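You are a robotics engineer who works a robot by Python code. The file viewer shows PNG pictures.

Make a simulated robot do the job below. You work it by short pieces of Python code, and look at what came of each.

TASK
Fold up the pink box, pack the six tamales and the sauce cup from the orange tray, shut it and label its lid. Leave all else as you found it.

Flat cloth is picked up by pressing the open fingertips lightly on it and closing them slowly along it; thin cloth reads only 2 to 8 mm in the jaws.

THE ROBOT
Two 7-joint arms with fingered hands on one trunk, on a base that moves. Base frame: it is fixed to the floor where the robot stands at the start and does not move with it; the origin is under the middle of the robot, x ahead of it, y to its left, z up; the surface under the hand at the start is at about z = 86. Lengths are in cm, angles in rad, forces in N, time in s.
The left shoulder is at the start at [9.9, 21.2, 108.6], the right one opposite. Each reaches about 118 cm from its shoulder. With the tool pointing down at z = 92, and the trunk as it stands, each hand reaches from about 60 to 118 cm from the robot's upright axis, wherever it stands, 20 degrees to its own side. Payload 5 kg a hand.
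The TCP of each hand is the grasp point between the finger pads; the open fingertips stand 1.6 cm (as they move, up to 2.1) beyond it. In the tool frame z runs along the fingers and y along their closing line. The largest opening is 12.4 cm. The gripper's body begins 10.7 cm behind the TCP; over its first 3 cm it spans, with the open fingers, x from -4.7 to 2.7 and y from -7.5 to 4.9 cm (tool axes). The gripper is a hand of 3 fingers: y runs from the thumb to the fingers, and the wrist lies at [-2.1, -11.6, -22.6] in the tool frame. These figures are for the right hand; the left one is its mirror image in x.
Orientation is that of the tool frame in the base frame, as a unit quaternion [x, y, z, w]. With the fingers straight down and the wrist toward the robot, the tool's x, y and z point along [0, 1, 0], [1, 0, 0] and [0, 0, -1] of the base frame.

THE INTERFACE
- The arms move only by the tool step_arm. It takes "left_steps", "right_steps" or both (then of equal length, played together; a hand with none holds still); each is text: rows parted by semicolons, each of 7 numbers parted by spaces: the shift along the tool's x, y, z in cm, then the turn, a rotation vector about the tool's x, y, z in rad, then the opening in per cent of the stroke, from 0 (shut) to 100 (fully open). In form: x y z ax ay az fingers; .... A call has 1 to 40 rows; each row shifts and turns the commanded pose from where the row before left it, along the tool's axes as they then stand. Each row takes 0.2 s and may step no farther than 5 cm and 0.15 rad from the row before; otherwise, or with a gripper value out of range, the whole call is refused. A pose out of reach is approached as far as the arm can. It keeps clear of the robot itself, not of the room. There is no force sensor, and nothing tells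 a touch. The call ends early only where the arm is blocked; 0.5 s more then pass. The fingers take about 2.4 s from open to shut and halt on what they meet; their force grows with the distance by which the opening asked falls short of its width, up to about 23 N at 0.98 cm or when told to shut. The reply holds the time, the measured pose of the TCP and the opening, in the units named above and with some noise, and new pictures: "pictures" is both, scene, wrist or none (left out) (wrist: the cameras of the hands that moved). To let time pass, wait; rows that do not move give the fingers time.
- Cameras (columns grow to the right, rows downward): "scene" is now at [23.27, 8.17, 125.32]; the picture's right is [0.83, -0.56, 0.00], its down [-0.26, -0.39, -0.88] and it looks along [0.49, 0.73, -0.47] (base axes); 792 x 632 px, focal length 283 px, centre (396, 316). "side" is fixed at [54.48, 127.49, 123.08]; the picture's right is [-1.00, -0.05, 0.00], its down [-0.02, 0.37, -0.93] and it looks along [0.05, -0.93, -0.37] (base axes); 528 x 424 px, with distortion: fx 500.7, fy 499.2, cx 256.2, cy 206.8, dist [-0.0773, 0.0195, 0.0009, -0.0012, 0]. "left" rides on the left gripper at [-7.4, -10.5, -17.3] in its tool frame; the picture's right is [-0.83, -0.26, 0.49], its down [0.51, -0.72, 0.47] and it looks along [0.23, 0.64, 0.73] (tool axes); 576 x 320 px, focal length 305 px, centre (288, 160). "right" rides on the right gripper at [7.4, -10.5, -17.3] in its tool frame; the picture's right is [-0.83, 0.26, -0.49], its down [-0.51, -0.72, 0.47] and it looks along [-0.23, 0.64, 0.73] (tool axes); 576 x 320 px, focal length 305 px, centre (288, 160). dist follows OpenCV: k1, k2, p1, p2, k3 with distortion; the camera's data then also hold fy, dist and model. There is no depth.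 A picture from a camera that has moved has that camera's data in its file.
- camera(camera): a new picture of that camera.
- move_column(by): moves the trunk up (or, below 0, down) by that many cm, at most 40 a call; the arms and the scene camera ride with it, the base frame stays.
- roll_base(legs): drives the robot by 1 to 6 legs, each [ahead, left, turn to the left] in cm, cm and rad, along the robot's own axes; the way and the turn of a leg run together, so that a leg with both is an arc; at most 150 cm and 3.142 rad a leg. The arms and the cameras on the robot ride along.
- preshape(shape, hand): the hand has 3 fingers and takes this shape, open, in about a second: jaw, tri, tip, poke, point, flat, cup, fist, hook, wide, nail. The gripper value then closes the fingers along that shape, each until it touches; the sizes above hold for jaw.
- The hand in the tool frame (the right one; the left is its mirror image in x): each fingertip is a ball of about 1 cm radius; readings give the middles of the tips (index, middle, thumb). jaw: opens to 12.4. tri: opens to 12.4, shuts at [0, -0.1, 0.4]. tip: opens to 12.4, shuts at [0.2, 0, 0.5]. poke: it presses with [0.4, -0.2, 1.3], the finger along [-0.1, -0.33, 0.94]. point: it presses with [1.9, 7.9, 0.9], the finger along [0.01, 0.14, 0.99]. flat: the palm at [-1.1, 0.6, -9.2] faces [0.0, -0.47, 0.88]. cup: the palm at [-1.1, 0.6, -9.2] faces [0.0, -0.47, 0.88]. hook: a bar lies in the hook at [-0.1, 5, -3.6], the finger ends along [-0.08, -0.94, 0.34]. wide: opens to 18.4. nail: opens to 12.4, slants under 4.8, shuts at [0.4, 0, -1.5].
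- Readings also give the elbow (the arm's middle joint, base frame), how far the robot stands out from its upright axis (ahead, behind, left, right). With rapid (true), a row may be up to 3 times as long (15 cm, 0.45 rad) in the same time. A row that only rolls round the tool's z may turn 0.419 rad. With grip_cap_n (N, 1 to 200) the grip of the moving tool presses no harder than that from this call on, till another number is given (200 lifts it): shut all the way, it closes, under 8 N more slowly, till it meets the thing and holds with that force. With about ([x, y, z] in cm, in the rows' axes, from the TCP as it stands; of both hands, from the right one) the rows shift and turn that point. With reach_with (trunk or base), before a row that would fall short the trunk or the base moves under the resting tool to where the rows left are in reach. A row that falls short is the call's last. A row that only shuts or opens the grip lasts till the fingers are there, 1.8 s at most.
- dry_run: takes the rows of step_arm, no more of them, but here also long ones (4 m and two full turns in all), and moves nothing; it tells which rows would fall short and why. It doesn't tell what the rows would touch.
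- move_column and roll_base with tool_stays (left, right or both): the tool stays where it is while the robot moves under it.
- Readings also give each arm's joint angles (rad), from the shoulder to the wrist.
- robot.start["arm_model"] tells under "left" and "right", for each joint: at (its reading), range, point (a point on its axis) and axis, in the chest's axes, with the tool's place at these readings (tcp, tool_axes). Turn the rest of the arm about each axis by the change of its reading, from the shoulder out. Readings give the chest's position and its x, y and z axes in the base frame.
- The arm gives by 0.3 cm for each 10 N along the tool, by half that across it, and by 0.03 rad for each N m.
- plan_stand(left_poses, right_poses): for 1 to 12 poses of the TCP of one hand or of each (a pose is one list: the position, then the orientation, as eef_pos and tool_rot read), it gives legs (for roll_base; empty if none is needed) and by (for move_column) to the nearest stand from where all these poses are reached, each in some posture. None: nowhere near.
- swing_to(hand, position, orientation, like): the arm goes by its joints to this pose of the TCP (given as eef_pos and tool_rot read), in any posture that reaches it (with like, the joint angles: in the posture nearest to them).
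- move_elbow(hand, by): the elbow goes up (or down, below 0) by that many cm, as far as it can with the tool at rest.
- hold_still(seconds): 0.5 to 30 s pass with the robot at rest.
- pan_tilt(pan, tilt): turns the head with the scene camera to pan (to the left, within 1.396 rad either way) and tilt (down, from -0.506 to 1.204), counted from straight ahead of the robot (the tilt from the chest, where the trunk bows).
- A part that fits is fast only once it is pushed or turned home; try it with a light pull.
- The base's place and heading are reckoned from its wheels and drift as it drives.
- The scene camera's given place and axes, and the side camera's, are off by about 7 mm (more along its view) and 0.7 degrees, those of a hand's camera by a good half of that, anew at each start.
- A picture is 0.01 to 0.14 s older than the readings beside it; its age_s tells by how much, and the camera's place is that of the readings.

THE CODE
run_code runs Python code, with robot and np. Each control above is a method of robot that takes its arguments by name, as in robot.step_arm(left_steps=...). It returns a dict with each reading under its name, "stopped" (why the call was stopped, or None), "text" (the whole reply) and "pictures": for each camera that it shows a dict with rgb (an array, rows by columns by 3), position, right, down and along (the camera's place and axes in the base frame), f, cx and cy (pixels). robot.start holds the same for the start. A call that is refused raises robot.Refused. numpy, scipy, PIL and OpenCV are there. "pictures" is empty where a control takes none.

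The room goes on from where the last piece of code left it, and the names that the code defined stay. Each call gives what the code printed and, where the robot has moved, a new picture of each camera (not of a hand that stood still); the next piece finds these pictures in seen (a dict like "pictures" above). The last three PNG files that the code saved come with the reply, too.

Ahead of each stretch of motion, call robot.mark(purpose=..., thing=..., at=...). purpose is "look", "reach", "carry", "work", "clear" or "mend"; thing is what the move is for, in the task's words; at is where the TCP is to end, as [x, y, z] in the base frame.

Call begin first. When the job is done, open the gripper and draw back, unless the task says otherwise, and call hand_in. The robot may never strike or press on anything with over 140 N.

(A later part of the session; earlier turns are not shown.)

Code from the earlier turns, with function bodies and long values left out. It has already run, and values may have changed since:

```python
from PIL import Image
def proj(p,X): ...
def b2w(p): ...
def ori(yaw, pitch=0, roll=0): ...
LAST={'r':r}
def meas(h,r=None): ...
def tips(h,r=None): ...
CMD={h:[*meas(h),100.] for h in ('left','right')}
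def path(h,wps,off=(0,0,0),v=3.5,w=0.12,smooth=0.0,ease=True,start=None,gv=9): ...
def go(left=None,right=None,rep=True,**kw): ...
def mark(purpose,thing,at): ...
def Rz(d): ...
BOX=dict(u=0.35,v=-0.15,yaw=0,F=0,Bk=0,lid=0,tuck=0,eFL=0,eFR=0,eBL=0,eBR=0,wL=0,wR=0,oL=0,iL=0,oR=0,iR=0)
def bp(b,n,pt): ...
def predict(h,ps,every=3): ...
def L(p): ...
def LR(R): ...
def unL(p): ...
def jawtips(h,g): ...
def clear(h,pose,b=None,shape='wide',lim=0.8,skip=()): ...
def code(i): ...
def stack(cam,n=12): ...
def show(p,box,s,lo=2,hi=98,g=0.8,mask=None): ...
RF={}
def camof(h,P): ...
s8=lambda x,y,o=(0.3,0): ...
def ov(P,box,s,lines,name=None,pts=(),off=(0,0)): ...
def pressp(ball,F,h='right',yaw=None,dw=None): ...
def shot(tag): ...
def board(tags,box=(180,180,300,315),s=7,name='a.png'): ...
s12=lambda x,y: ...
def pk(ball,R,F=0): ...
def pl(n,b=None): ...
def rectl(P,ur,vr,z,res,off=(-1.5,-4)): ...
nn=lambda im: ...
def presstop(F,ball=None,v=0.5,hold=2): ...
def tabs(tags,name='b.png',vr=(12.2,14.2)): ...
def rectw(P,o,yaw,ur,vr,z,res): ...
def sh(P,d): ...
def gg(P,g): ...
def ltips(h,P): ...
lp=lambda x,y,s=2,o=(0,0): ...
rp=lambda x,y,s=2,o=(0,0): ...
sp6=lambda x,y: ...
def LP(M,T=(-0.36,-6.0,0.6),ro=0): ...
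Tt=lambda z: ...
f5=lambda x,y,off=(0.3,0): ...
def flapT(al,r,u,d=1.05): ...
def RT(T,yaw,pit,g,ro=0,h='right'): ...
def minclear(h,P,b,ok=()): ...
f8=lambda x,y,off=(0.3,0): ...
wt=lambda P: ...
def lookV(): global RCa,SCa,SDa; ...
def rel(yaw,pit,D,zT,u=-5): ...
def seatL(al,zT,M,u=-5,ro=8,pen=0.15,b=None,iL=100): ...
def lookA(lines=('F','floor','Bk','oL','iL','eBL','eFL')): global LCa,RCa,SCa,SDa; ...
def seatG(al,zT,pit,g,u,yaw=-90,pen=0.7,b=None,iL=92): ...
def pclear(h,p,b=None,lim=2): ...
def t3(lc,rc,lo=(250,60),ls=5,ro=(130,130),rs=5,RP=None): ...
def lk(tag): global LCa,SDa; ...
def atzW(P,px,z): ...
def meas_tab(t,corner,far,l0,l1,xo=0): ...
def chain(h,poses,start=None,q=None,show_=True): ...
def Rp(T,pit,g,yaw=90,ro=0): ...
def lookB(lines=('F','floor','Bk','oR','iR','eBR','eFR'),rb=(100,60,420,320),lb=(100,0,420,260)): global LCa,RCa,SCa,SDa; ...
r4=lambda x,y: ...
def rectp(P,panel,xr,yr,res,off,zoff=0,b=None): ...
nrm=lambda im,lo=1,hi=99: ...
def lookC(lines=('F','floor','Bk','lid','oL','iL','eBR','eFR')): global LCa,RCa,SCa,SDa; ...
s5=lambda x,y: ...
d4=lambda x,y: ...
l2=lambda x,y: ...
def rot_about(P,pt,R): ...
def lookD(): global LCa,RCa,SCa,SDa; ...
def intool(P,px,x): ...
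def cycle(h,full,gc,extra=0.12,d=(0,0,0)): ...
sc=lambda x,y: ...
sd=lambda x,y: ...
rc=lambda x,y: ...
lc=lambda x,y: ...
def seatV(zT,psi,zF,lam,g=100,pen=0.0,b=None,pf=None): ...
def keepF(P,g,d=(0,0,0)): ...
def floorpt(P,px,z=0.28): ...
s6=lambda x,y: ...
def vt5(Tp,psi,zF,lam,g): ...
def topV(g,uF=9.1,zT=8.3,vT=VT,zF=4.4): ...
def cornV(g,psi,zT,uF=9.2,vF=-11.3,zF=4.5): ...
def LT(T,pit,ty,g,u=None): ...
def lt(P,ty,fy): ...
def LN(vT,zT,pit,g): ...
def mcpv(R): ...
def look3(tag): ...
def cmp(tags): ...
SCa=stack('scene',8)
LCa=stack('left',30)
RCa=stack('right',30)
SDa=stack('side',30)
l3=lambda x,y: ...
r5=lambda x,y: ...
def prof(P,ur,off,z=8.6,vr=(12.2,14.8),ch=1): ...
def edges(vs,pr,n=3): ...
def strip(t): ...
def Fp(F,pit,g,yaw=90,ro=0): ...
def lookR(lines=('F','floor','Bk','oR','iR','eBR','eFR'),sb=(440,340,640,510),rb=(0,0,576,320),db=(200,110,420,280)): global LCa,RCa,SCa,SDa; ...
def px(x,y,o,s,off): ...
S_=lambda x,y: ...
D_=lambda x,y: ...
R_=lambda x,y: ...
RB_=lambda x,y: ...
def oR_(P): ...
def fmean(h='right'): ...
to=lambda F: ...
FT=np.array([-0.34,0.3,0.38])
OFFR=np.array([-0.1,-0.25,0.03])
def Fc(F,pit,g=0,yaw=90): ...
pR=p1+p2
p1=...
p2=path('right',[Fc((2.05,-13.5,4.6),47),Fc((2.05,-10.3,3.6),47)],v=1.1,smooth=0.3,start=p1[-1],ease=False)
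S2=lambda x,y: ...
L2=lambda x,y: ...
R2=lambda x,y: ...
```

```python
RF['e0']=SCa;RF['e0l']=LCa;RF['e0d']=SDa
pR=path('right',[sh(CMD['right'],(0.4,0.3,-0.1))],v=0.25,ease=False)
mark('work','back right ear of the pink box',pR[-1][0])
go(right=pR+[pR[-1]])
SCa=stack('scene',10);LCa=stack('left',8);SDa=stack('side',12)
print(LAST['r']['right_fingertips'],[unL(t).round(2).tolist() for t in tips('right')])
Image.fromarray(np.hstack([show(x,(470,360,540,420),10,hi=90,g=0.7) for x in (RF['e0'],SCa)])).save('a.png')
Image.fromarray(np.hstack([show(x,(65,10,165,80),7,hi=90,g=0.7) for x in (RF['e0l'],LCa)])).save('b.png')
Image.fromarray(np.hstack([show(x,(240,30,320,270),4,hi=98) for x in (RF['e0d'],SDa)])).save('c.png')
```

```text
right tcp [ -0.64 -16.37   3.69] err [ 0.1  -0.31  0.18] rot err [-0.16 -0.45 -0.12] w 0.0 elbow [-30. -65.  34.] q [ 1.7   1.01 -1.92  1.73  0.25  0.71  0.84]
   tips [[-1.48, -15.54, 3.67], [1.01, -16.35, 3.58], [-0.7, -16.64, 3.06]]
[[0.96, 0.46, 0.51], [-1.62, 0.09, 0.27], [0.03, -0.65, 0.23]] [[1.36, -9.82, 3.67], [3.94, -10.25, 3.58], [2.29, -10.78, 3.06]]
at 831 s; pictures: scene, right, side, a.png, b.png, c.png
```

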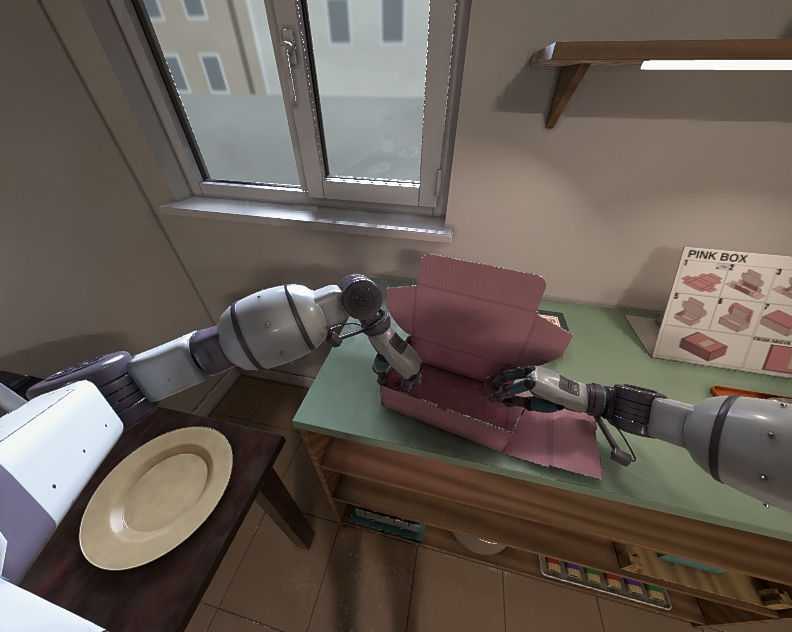

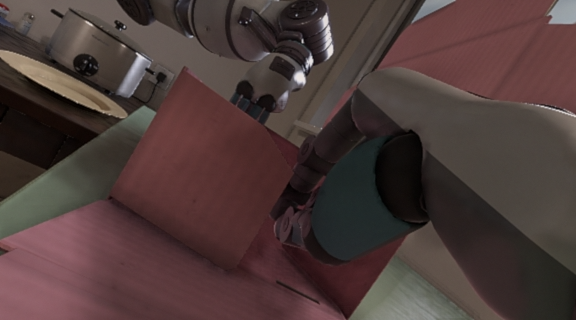

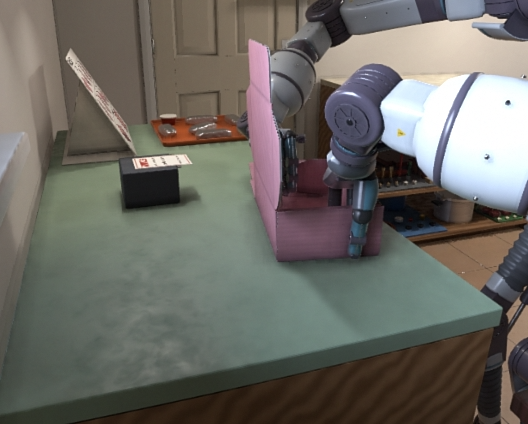

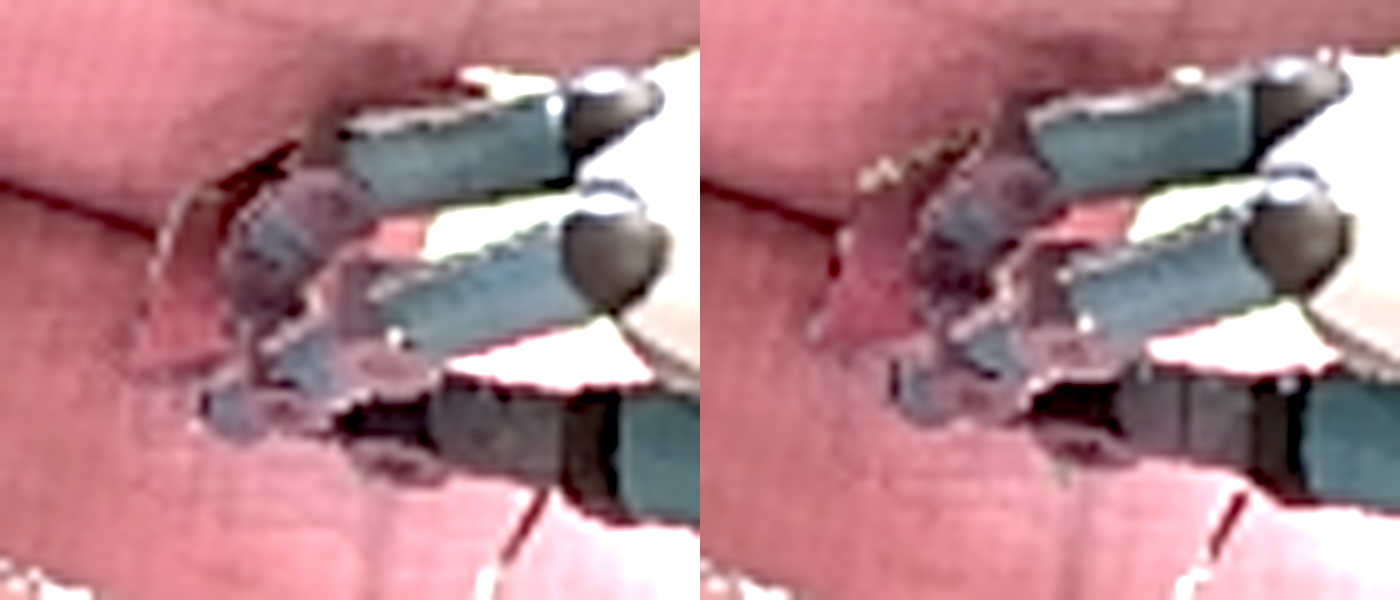

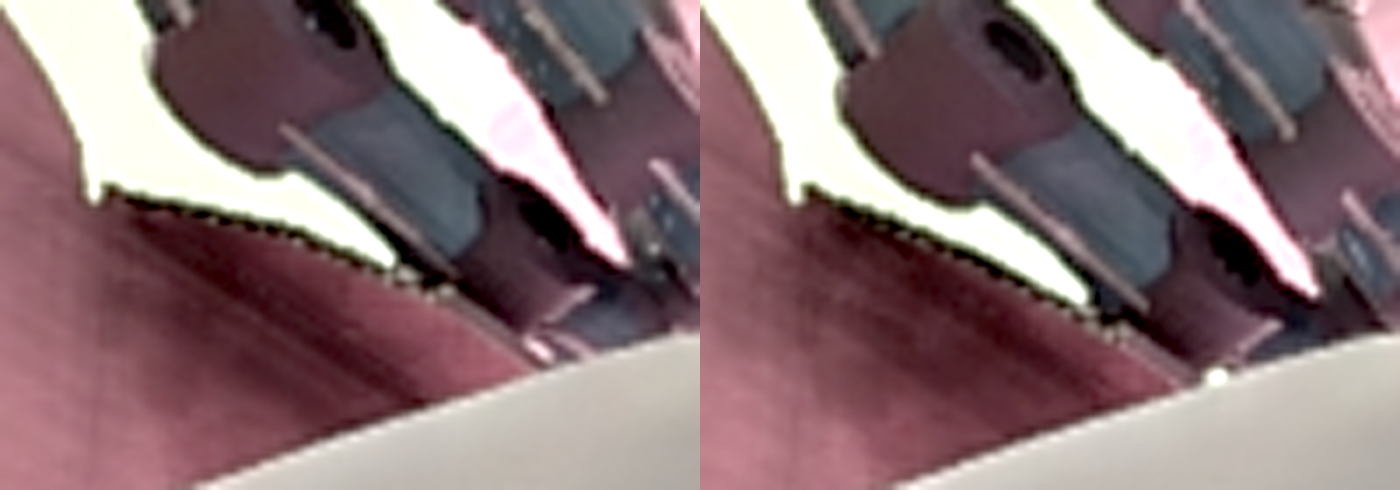

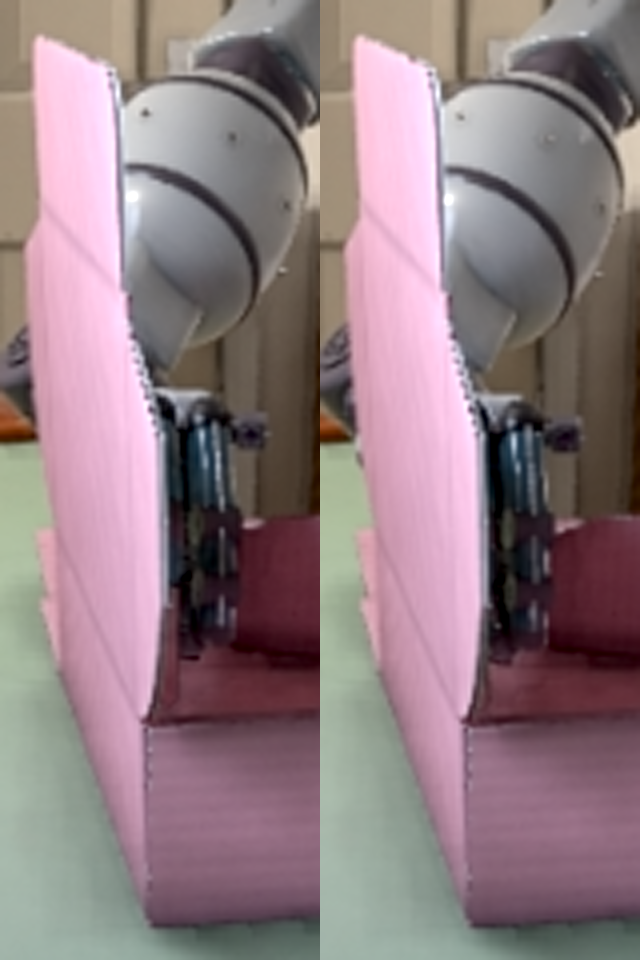

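```python
def earstep(d,tag):
    global SCa,LCa,SDa
    pR=path('right',[sh(CMD['right'],d)],v=0.3,ease=False)
    go(right=pR+[pR[-1]],rep=False)
    SCa=stack('scene',10);LCa=stack('left',8);SDa=stack('side',12);RF[tag]=SCa;RF[tag+'l']=LCa;RF[tag+'d']=SDa
    print(LAST['r']['right_fingertips'],[unL(t).round(2).tolist() for t in tips('right')],(meas('right')[0]-CMD['right'][0]).round(2))
RF['e1']=SCa;RF['e1l']=LCa;RF['e1d']=SDa
mark('work','back right ear of the pink box',sh(CMD['right'],(1.1,0.7,0))[0])
earstep((0.55,0.35,-0.05),'e2')
def earcmp(tg):
    Image.fromarray(np.hstack([show(RF[t],(470,360,540,420),20//len(tg),hi=90,g=0.7) for t in tg])).save('a.png')
    Image.fromarray(np.hstack([show(RF[t+'l'],(65,10,165,80),14//len(tg),hi=90,g=0.7) for t in tg])).save('b.png')
    Image.fromarray(np.hstack([show(RF[t+'d'],(240,30,320,270),4,hi=98) for t in tg])).save('c.png')
earcmp(['e1','e2'])
```

```text
[[0.96, 0.46, 0.51], [-1.62, 0.09, 0.27], [0.03, -0.65, 0.23]] [[1.88, -9.38, 3.61], [4.46, -9.81, 3.52], [2.81, -10.34, 3.0]] [ 0.08 -0.21  0.17]
at 832 s; pictures: scene, right, side, a.png, b.png, c.png
```

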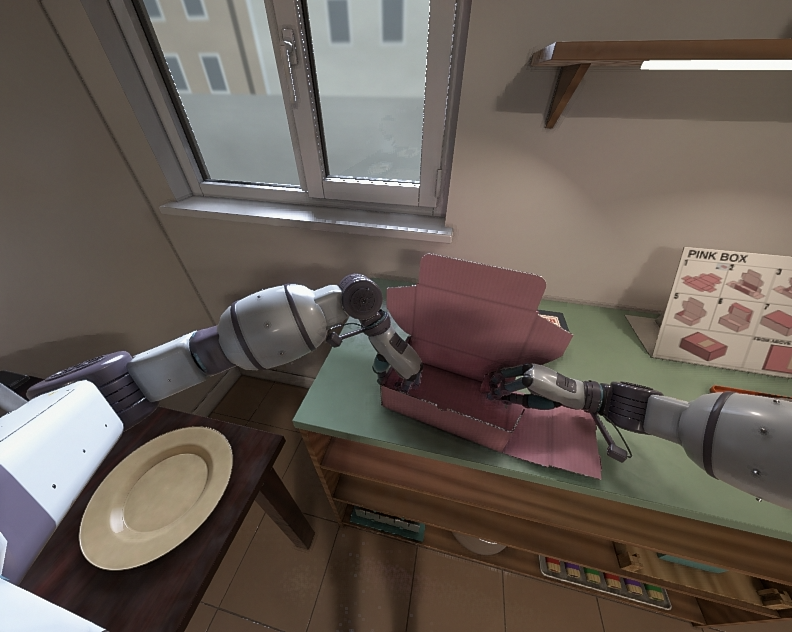

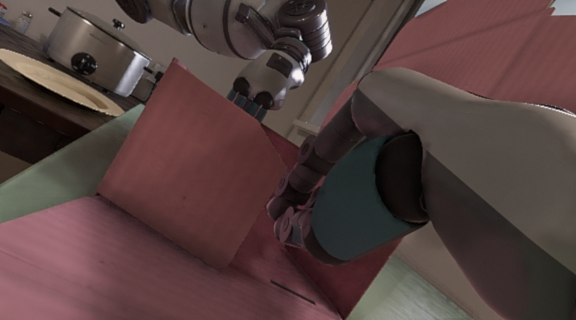

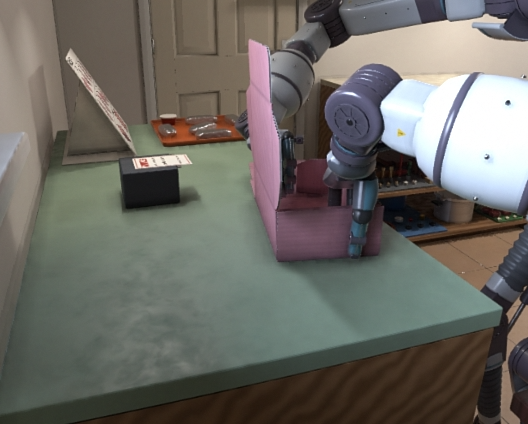

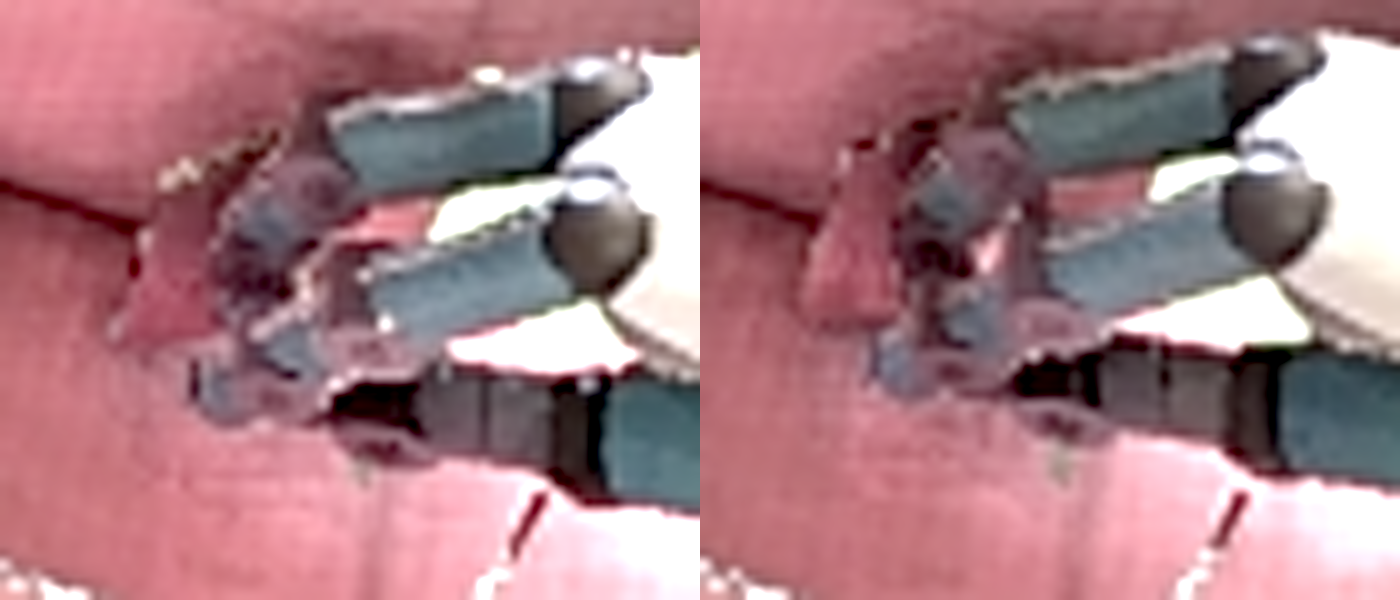

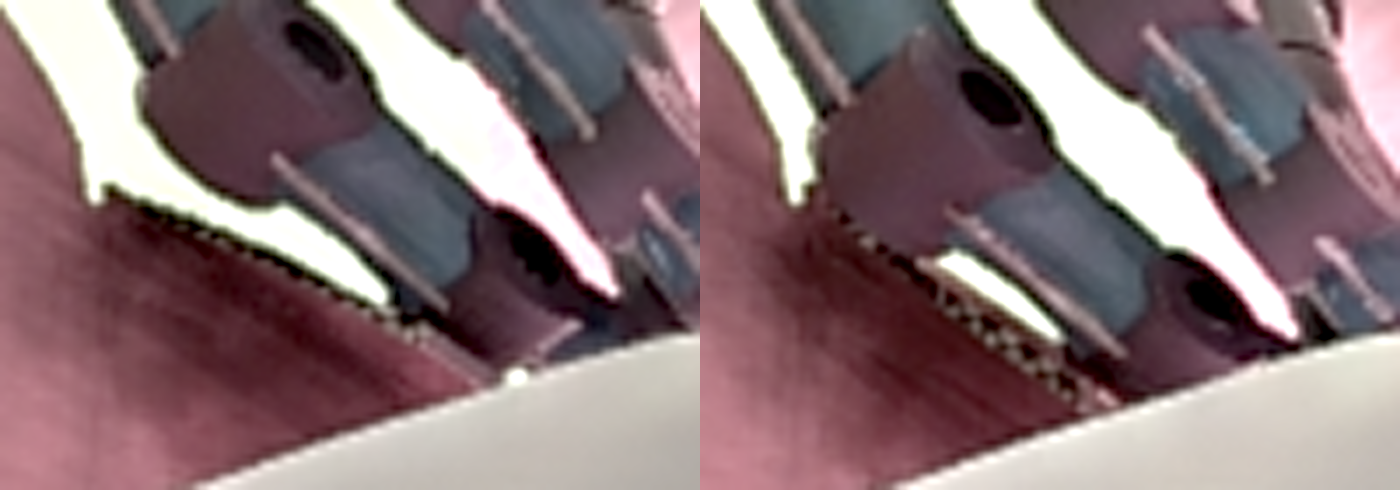

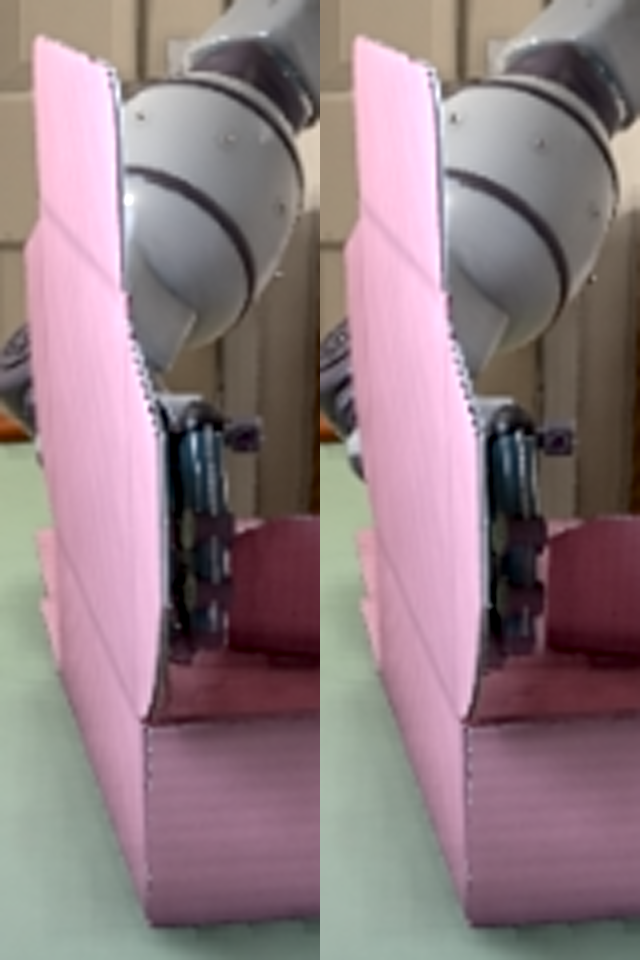

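```python
tm=unL(tips('right')[1])
P=sh(rot_about(CMD['right'],tm,Rz(-9)),(1.15,0.45,0))
print(clear('right',[P[0]+OFFR,P[1],0],dict(BOX,eBR=165),shape='jaw',lim=1.6))
pR=path('right',[P],v=0.3,w=0.035,ease=False)
go(right=pR+[pR[-1]],rep=False)
SCa=stack('scene',10);LCa=stack('left',8);SDa=stack('side',12);tag='e3';RF[tag]=SCa;RF[tag+'l']=LCa;RF[tag+'d']=SDa
print(LAST['r']['right_fingertips'],[unL(t).round(2).tolist() for t in tips('right')],(meas('right')[0]-CMD['right'][0]).round(2))
earcmp(['e2','e3'])
```

```text
{'f1-Bk': 1.46, 'f1-lid': 1.43, 'f1-eBR': 0.13, 'th1-floor': 1.07, 'th1-table': 1.36, 'th2-floor': 1.12, 'th2-table': 1.41, 'palm-wR': 1.39}
[[0.96, 0.46, 0.51], [-1.62, 0.09, 0.27], [0.03, -0.65, 0.23]] [[3.13, -8.68, 3.54], [5.61, -9.51, 3.44], [3.9, -9.78, 2.92]] [ 0.03 -0.37  0.09]
at 833 s; pictures: scene, right, side, a.png, b.png, c.png
```

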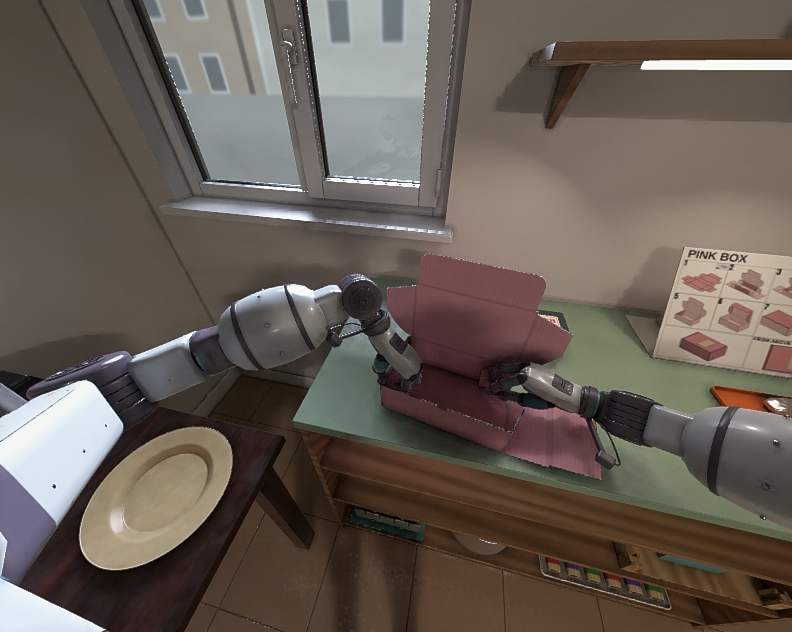

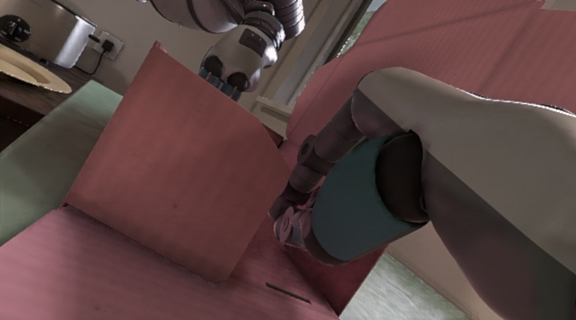

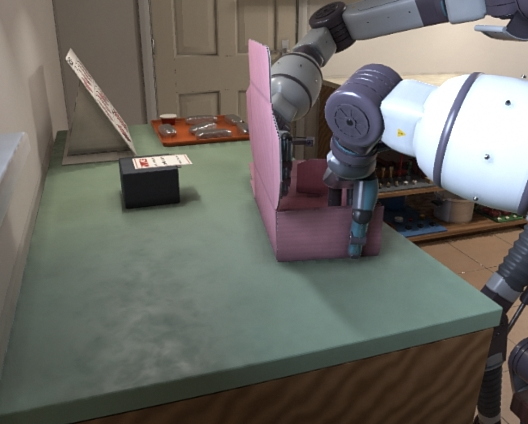

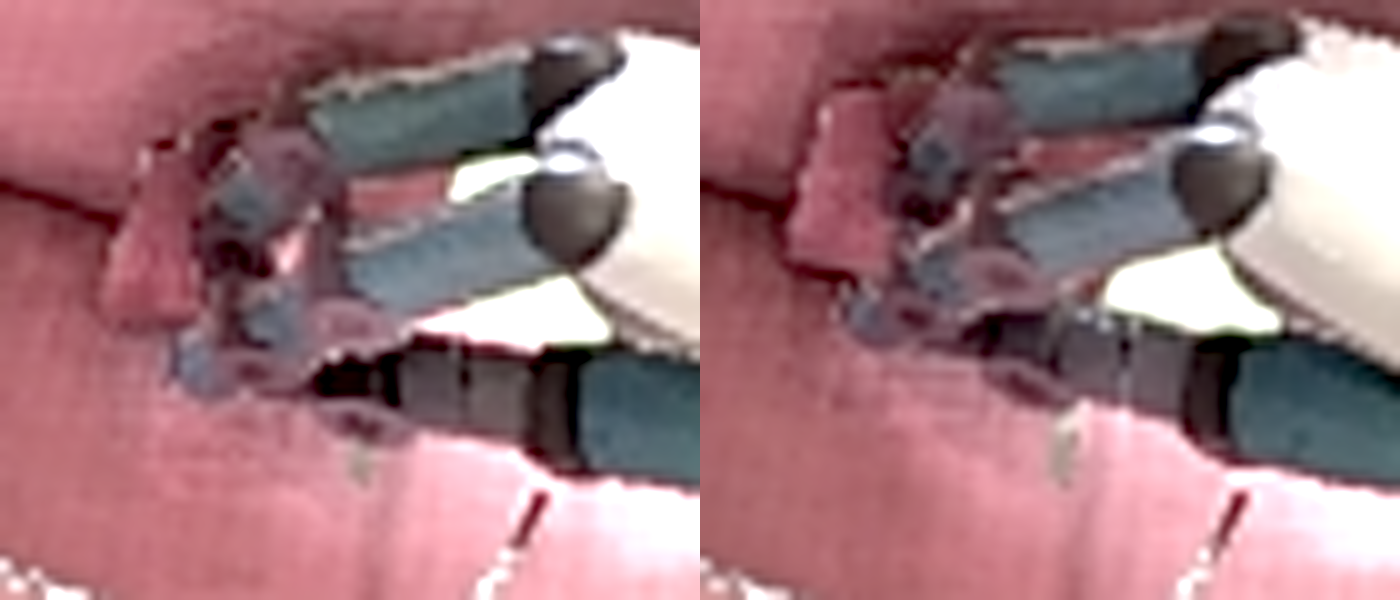

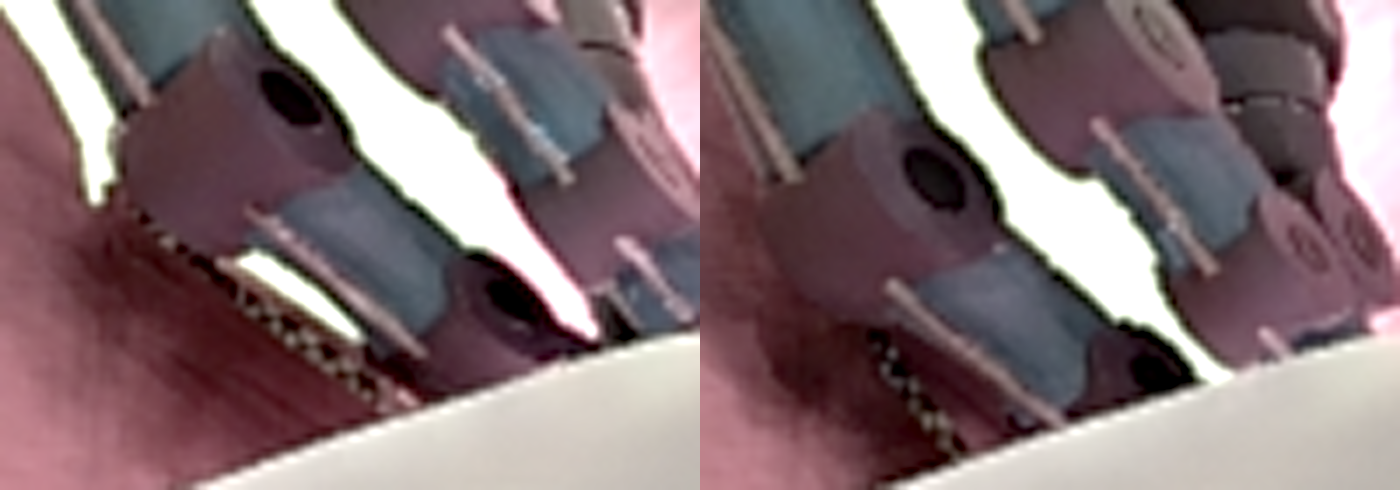

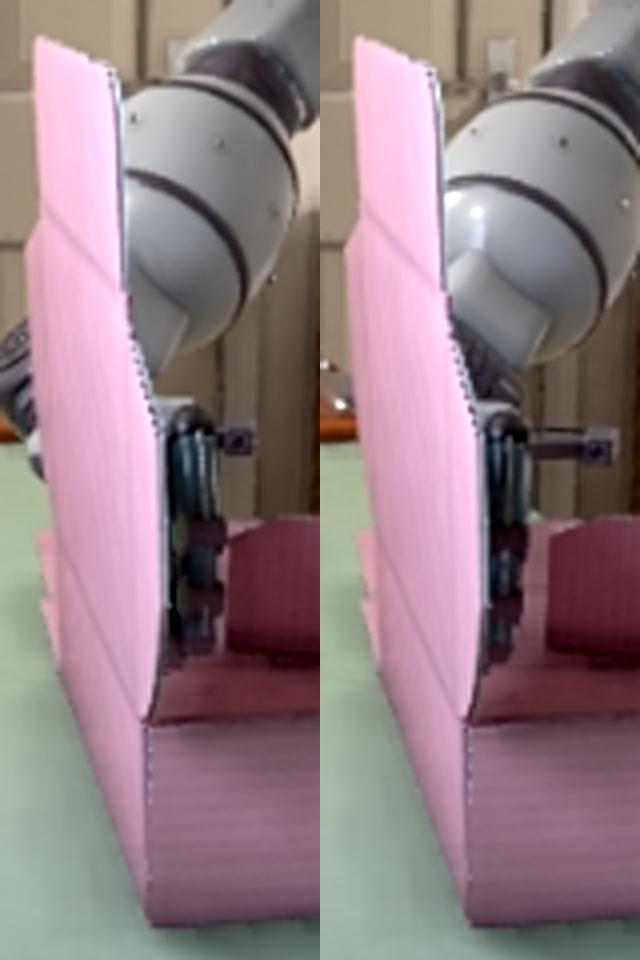

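```python
pR=path('right',[Fc((2.2,-11.0,3.8),47,yaw=84),Fc((1.6,-14.5,4.4),47,yaw=88),Fc((1.2,-17.5,4.7),47),Fc((-2.1,-17.6,4.7),47)],v=1.3,w=0.05,smooth=0.3)
print(len(pR))
mark('reach','front right ear of the pink box',pR[-1][0])
go(right=pR)
BOX.update(eBR=90)
lookR(sb=(440,340,620,490),rb=(0,20,360,320))
Image.fromarray(ov(LCa,(60,0,260,100),6,[pl(n) for n in ('F','floor','Bk','eBR','eFR','oL')],off=(-9,-10))).save('b.png')
```

```text
12
right tcp [ -6.23 -23.02   4.82] err [ 0.12 -0.12  0.11] rot err [ 0.08 -0.58 -0.52] w 0.0 elbow [-38. -70.  36.] q [ 1.71  1.19 -1.95  1.84  0.19  0.77  0.85]
   tips [[-7.07, -22.19, 4.8], [-4.59, -23.02, 4.72], [-6.3, -23.29, 4.19]]
L [[-4.75, 12.27, 1.46], [-2.26, 12.11, 1.54], [-3.87, 14.56, 1.71]] R [[-3.19, -17.22, 4.8], [-0.62, -17.67, 4.72], [-2.27, -18.19, 4.19]] 0.78 0.0 [[0.96, 0.46, 0.51], [-1.62, 0.09, 0.27], [0.03, -0.65, 0.23]]
at 836 s; pictures: scene, right, side, a.png, c.png, b.png
```

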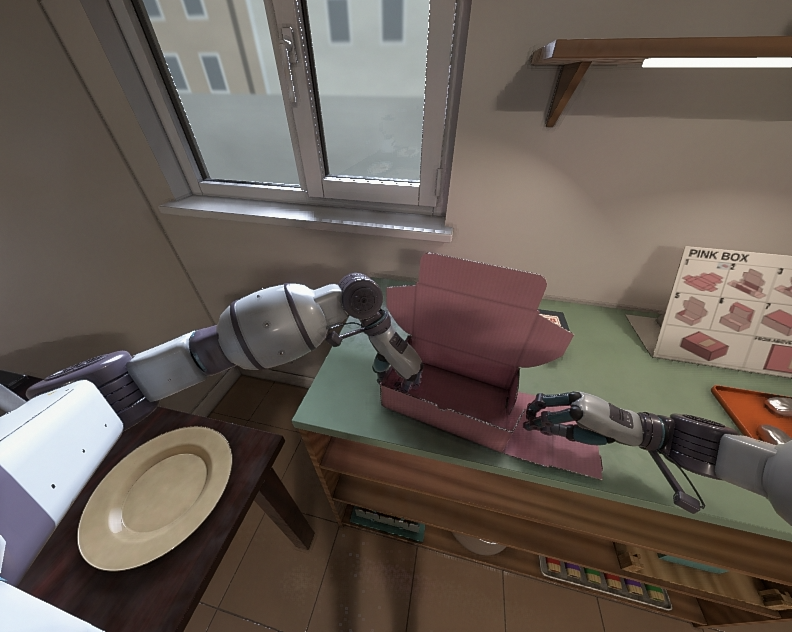

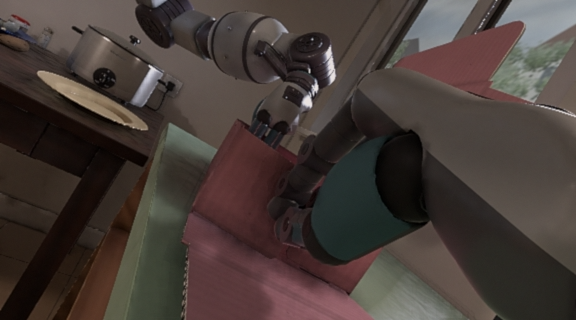

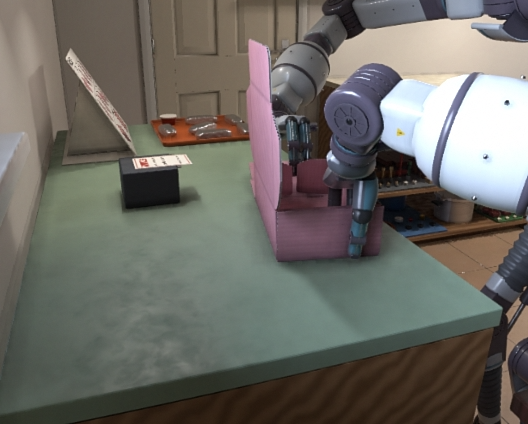

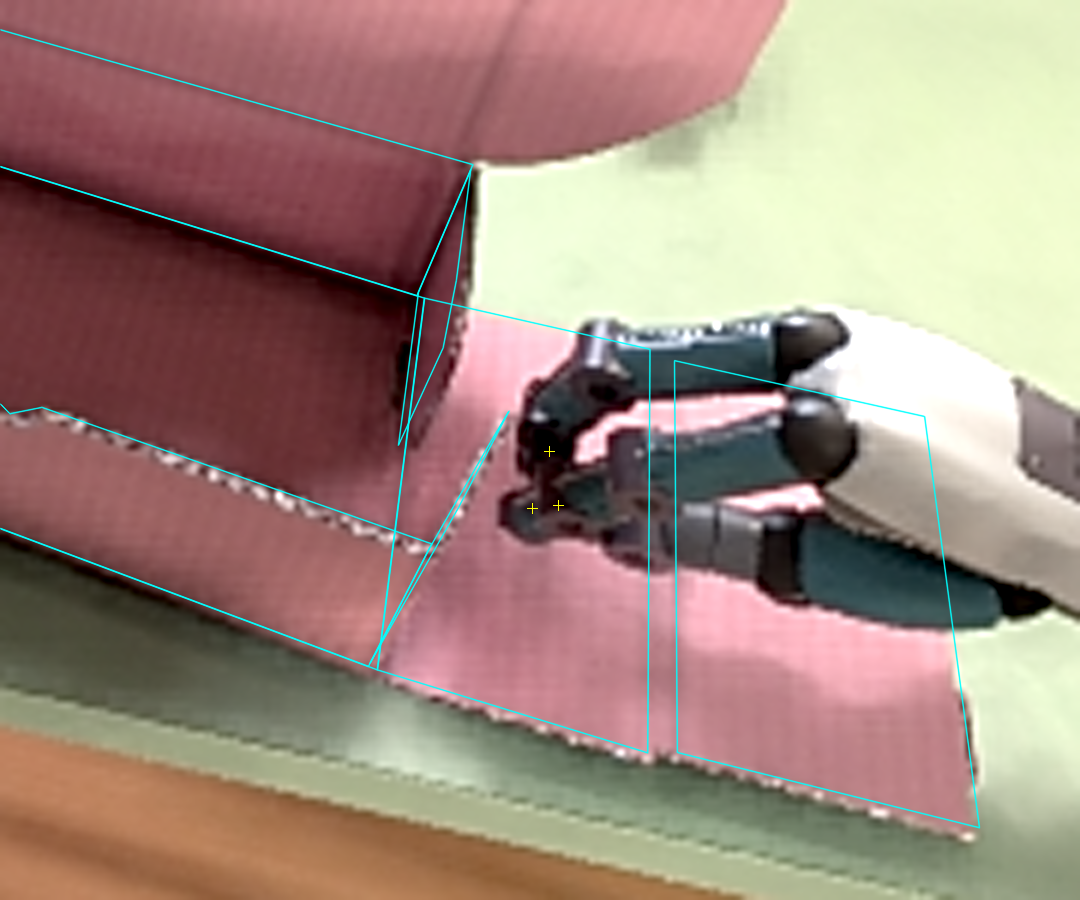

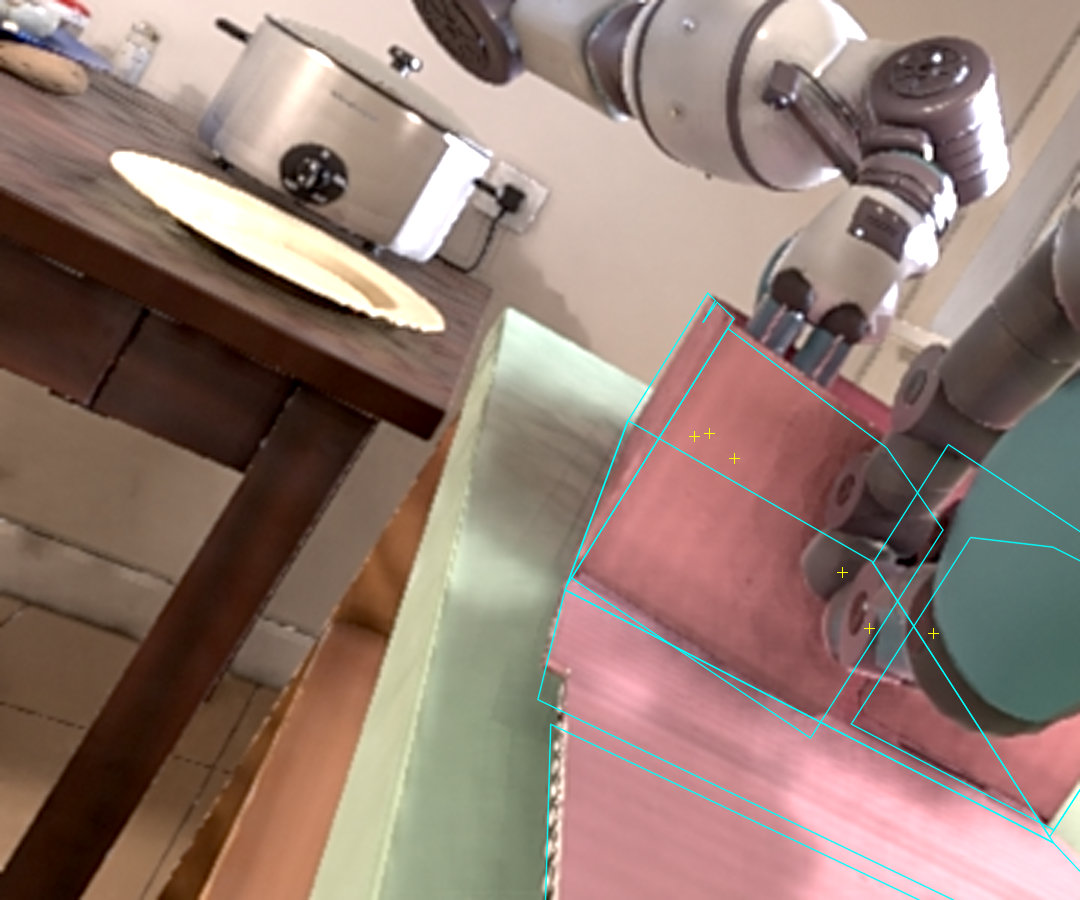

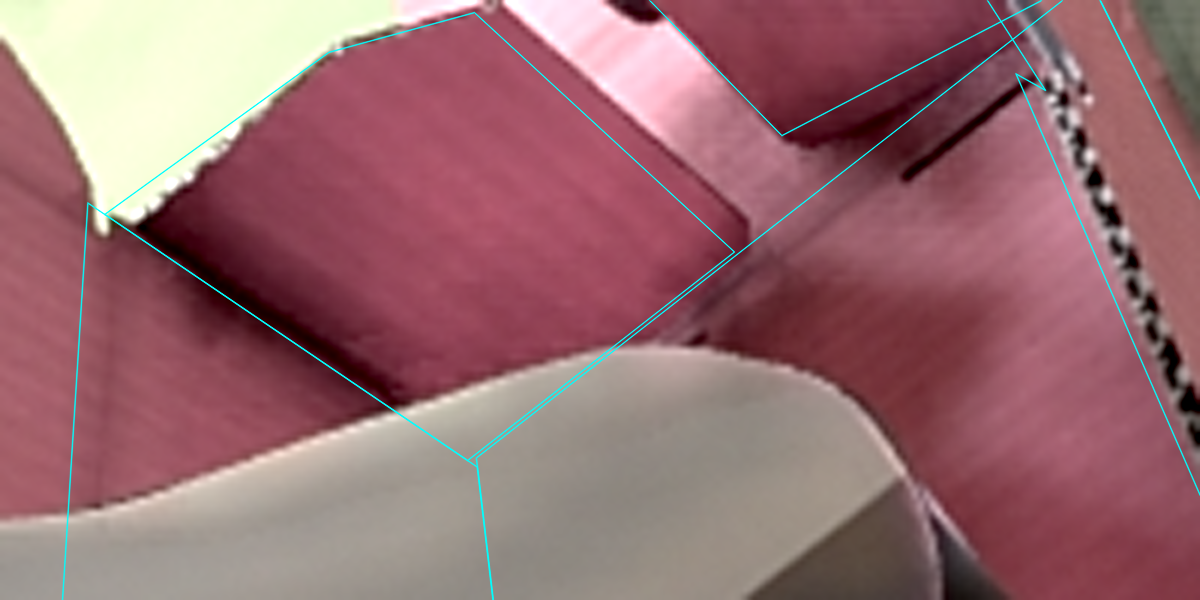

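```python
BOX.update(eBR=86)
# index = mean + (-1.29,+0.21)
pR=path('right',[Fc((-2.1,-13.7,4.5),47),Fc((-2.3,-10.5,3.7),47),Fc((-3.3,-9.85,3.6),47),Fc((-4.7,-9.5,3.5),47,yaw=92)],v=0.9,smooth=0.3)
print(len(pR),clear('right',[pR[-1][0]+OFFR,pR[-1][1],0],dict(BOX,eFR=165),shape='jaw',lim=1.6))
mark('work','front right ear of the pink box',pR[-1][0])
go(right=pR+[pR[-1]])
BOX.update(eFR=165)
lookR(sb=(440,340,620,490),rb=(0,20,360,320),db=(260,130,400,270))
```

```text
13 {'f0-F': 1.08, 'f0-eFR': -0.13, 'th1-floor': 1.12, 'th1-oR': 1.36, 'th1-table': 1.41, 'th2-floor': 1.17, 'th2-eFR': 1.17, 'th2-oR': 1.56, 'th2-table': 1.46}
right tcp [ -7.54 -14.72   3.66] err [ 0.17 -0.19  0.15] rot err [-0.15 -0.42 -0.46] w 0.0 elbow [-33. -67.  34.] q [ 1.66  1.08 -1.92  1.89  0.24  0.64  0.79]
   tips [[-8.41, -13.92, 3.64], [-5.9, -14.66, 3.55], [-7.6, -14.99, 3.03]]
L [[-4.75, 12.27, 1.46], [-2.26, 12.11, 1.54], [-3.87, 14.56, 1.71]] R [[-5.74, -9.24, 3.64], [-3.15, -9.6, 3.55], [-4.78, -10.18, 3.03]] 0.77 0.0 [[0.96, 0.46, 0.51], [-1.62, 0.09, 0.27], [0.03, -0.65, 0.23]]
at 839 s; pictures: scene, right, side, a.png, b.png, c.png
```

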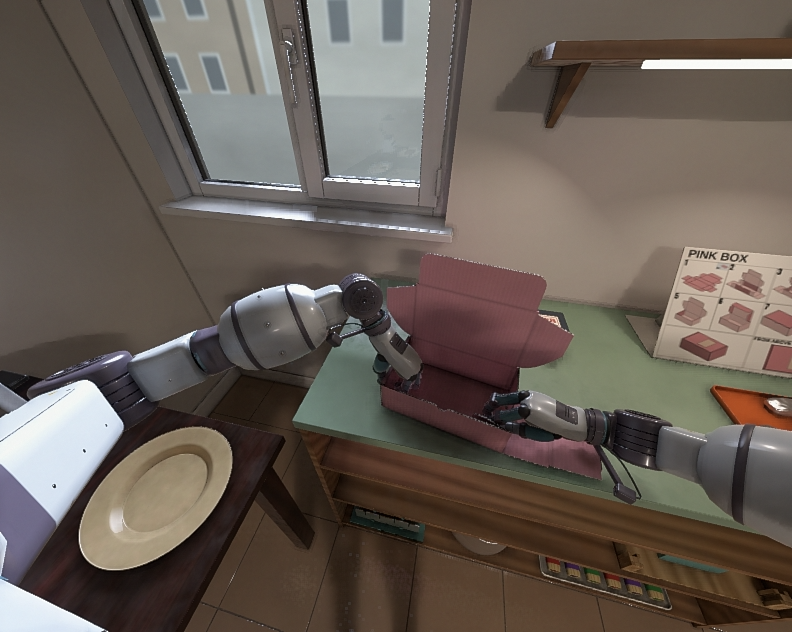

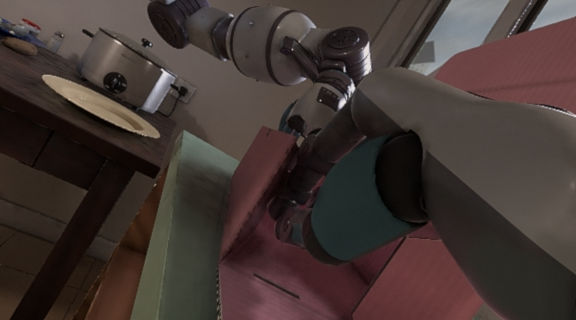

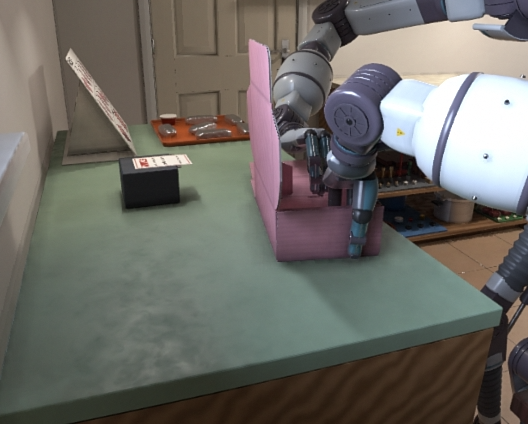

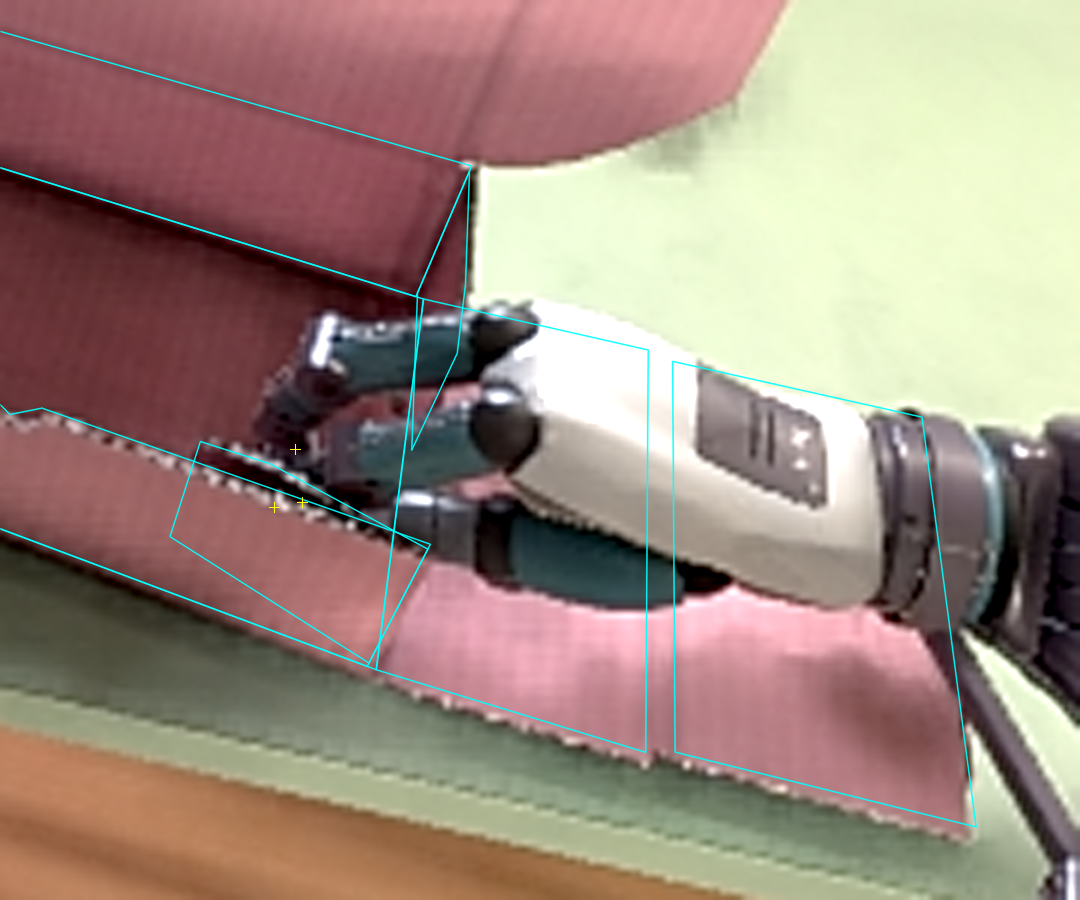

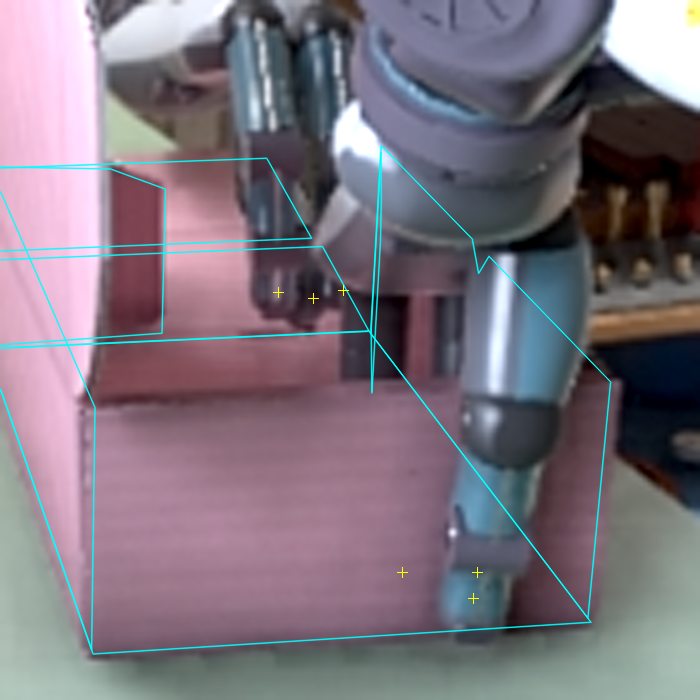

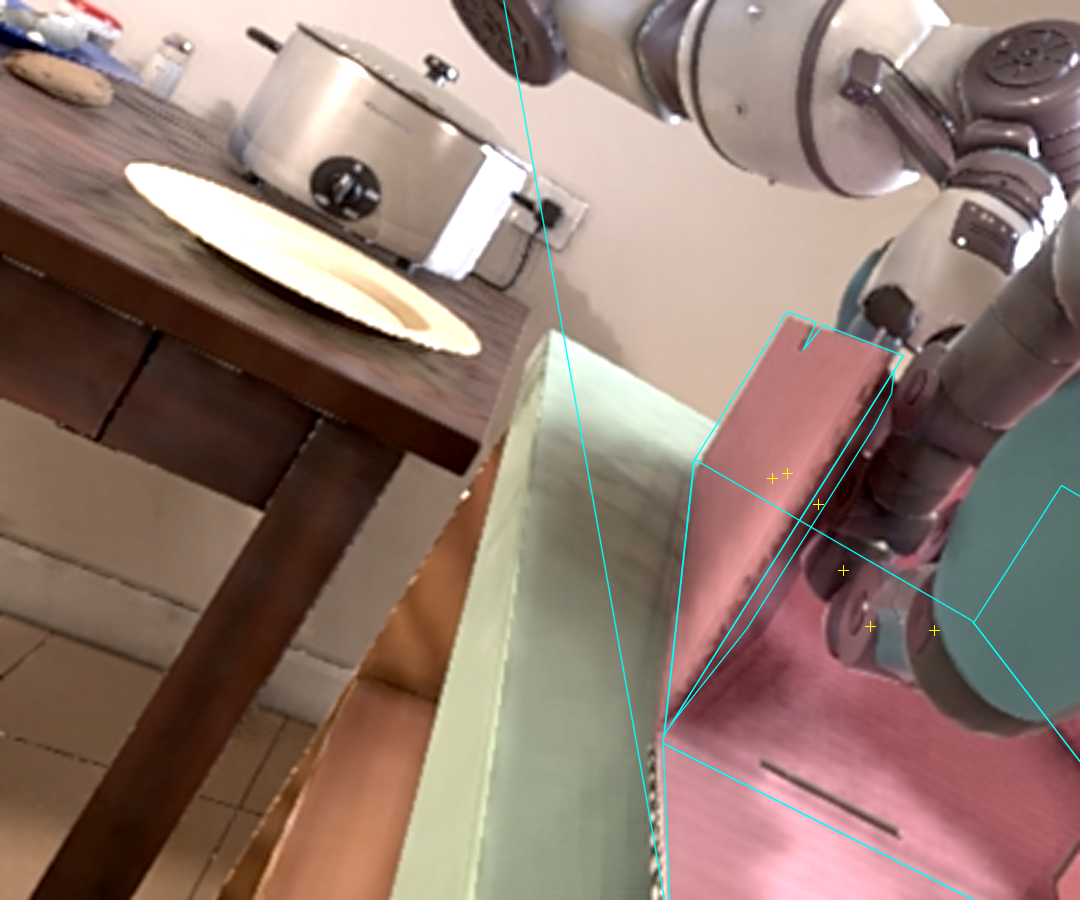

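```python
p0=path('right',[sh(CMD['right'],(-0.5,0,0))],v=0.3,ease=False);p0+=[p0[-1]]
p1=path('right',[Fc((-2.4,-11.0,3.8),47),Fc((-1.8,-15.5,4.6),47)],v=1.3,smooth=0.3,start=p0[-1],ease=False)
p2=path('right',[Fc((-1.2,-26,6.6),46),Fc((-1.0,-33.4,6.0),45),Fc((-1.0,-33.0,2.6),45)],v=2.4,smooth=0.5,start=p1[-1])
print(len(p0),len(p1),len(p2))
go(right=p0,rep=False)
mark('reach','right side flap of the pink box',p2[-1][0])
go(right=p1+p2)
BOX.update(eFR=87,eBR=86)
lookR(sb=(480,370,680,520),rb=(140,60,380,260))
Image.fromarray(ov(LCa,(60,0,260,100),6,[pl(n) for n in ('F','floor','Bk','eBR','eFR','oL')],off=(-9,-10))).save('b.png')
RF['s0l']=stack('left',12);RF['s0l']['r']=LAST['r'];RF['s0s']=stack('side',24)
```

```text
3 6 11
right tcp [ -7.53 -38.62   2.49] err [ 0.01 -0.33 -0.14] rot err [ 0.21 -0.2  -0.17] w 0.0 elbow [-43. -72.  37.] q [ 1.73  1.31 -2.01  1.63  0.1   1.08  0.89]
   tips [[-8.37, -37.8, 2.45], [-5.89, -38.62, 2.37], [-7.6, -38.91, 1.87]]
L [[-4.75, 12.26, 1.46], [-2.26, 12.1, 1.54], [-3.87, 14.55, 1.71]] R [[-2.17, -32.85, 2.45], [0.4, -33.29, 2.37], [-1.25, -33.83, 1.87]] 0.77 0.0 [[0.96, 0.46, 0.51], [-1.62, 0.09, 0.27], [0.03, -0.65, 0.23]]
at 844 s; pictures: scene, right, side, a.png, c.png, b.png
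```

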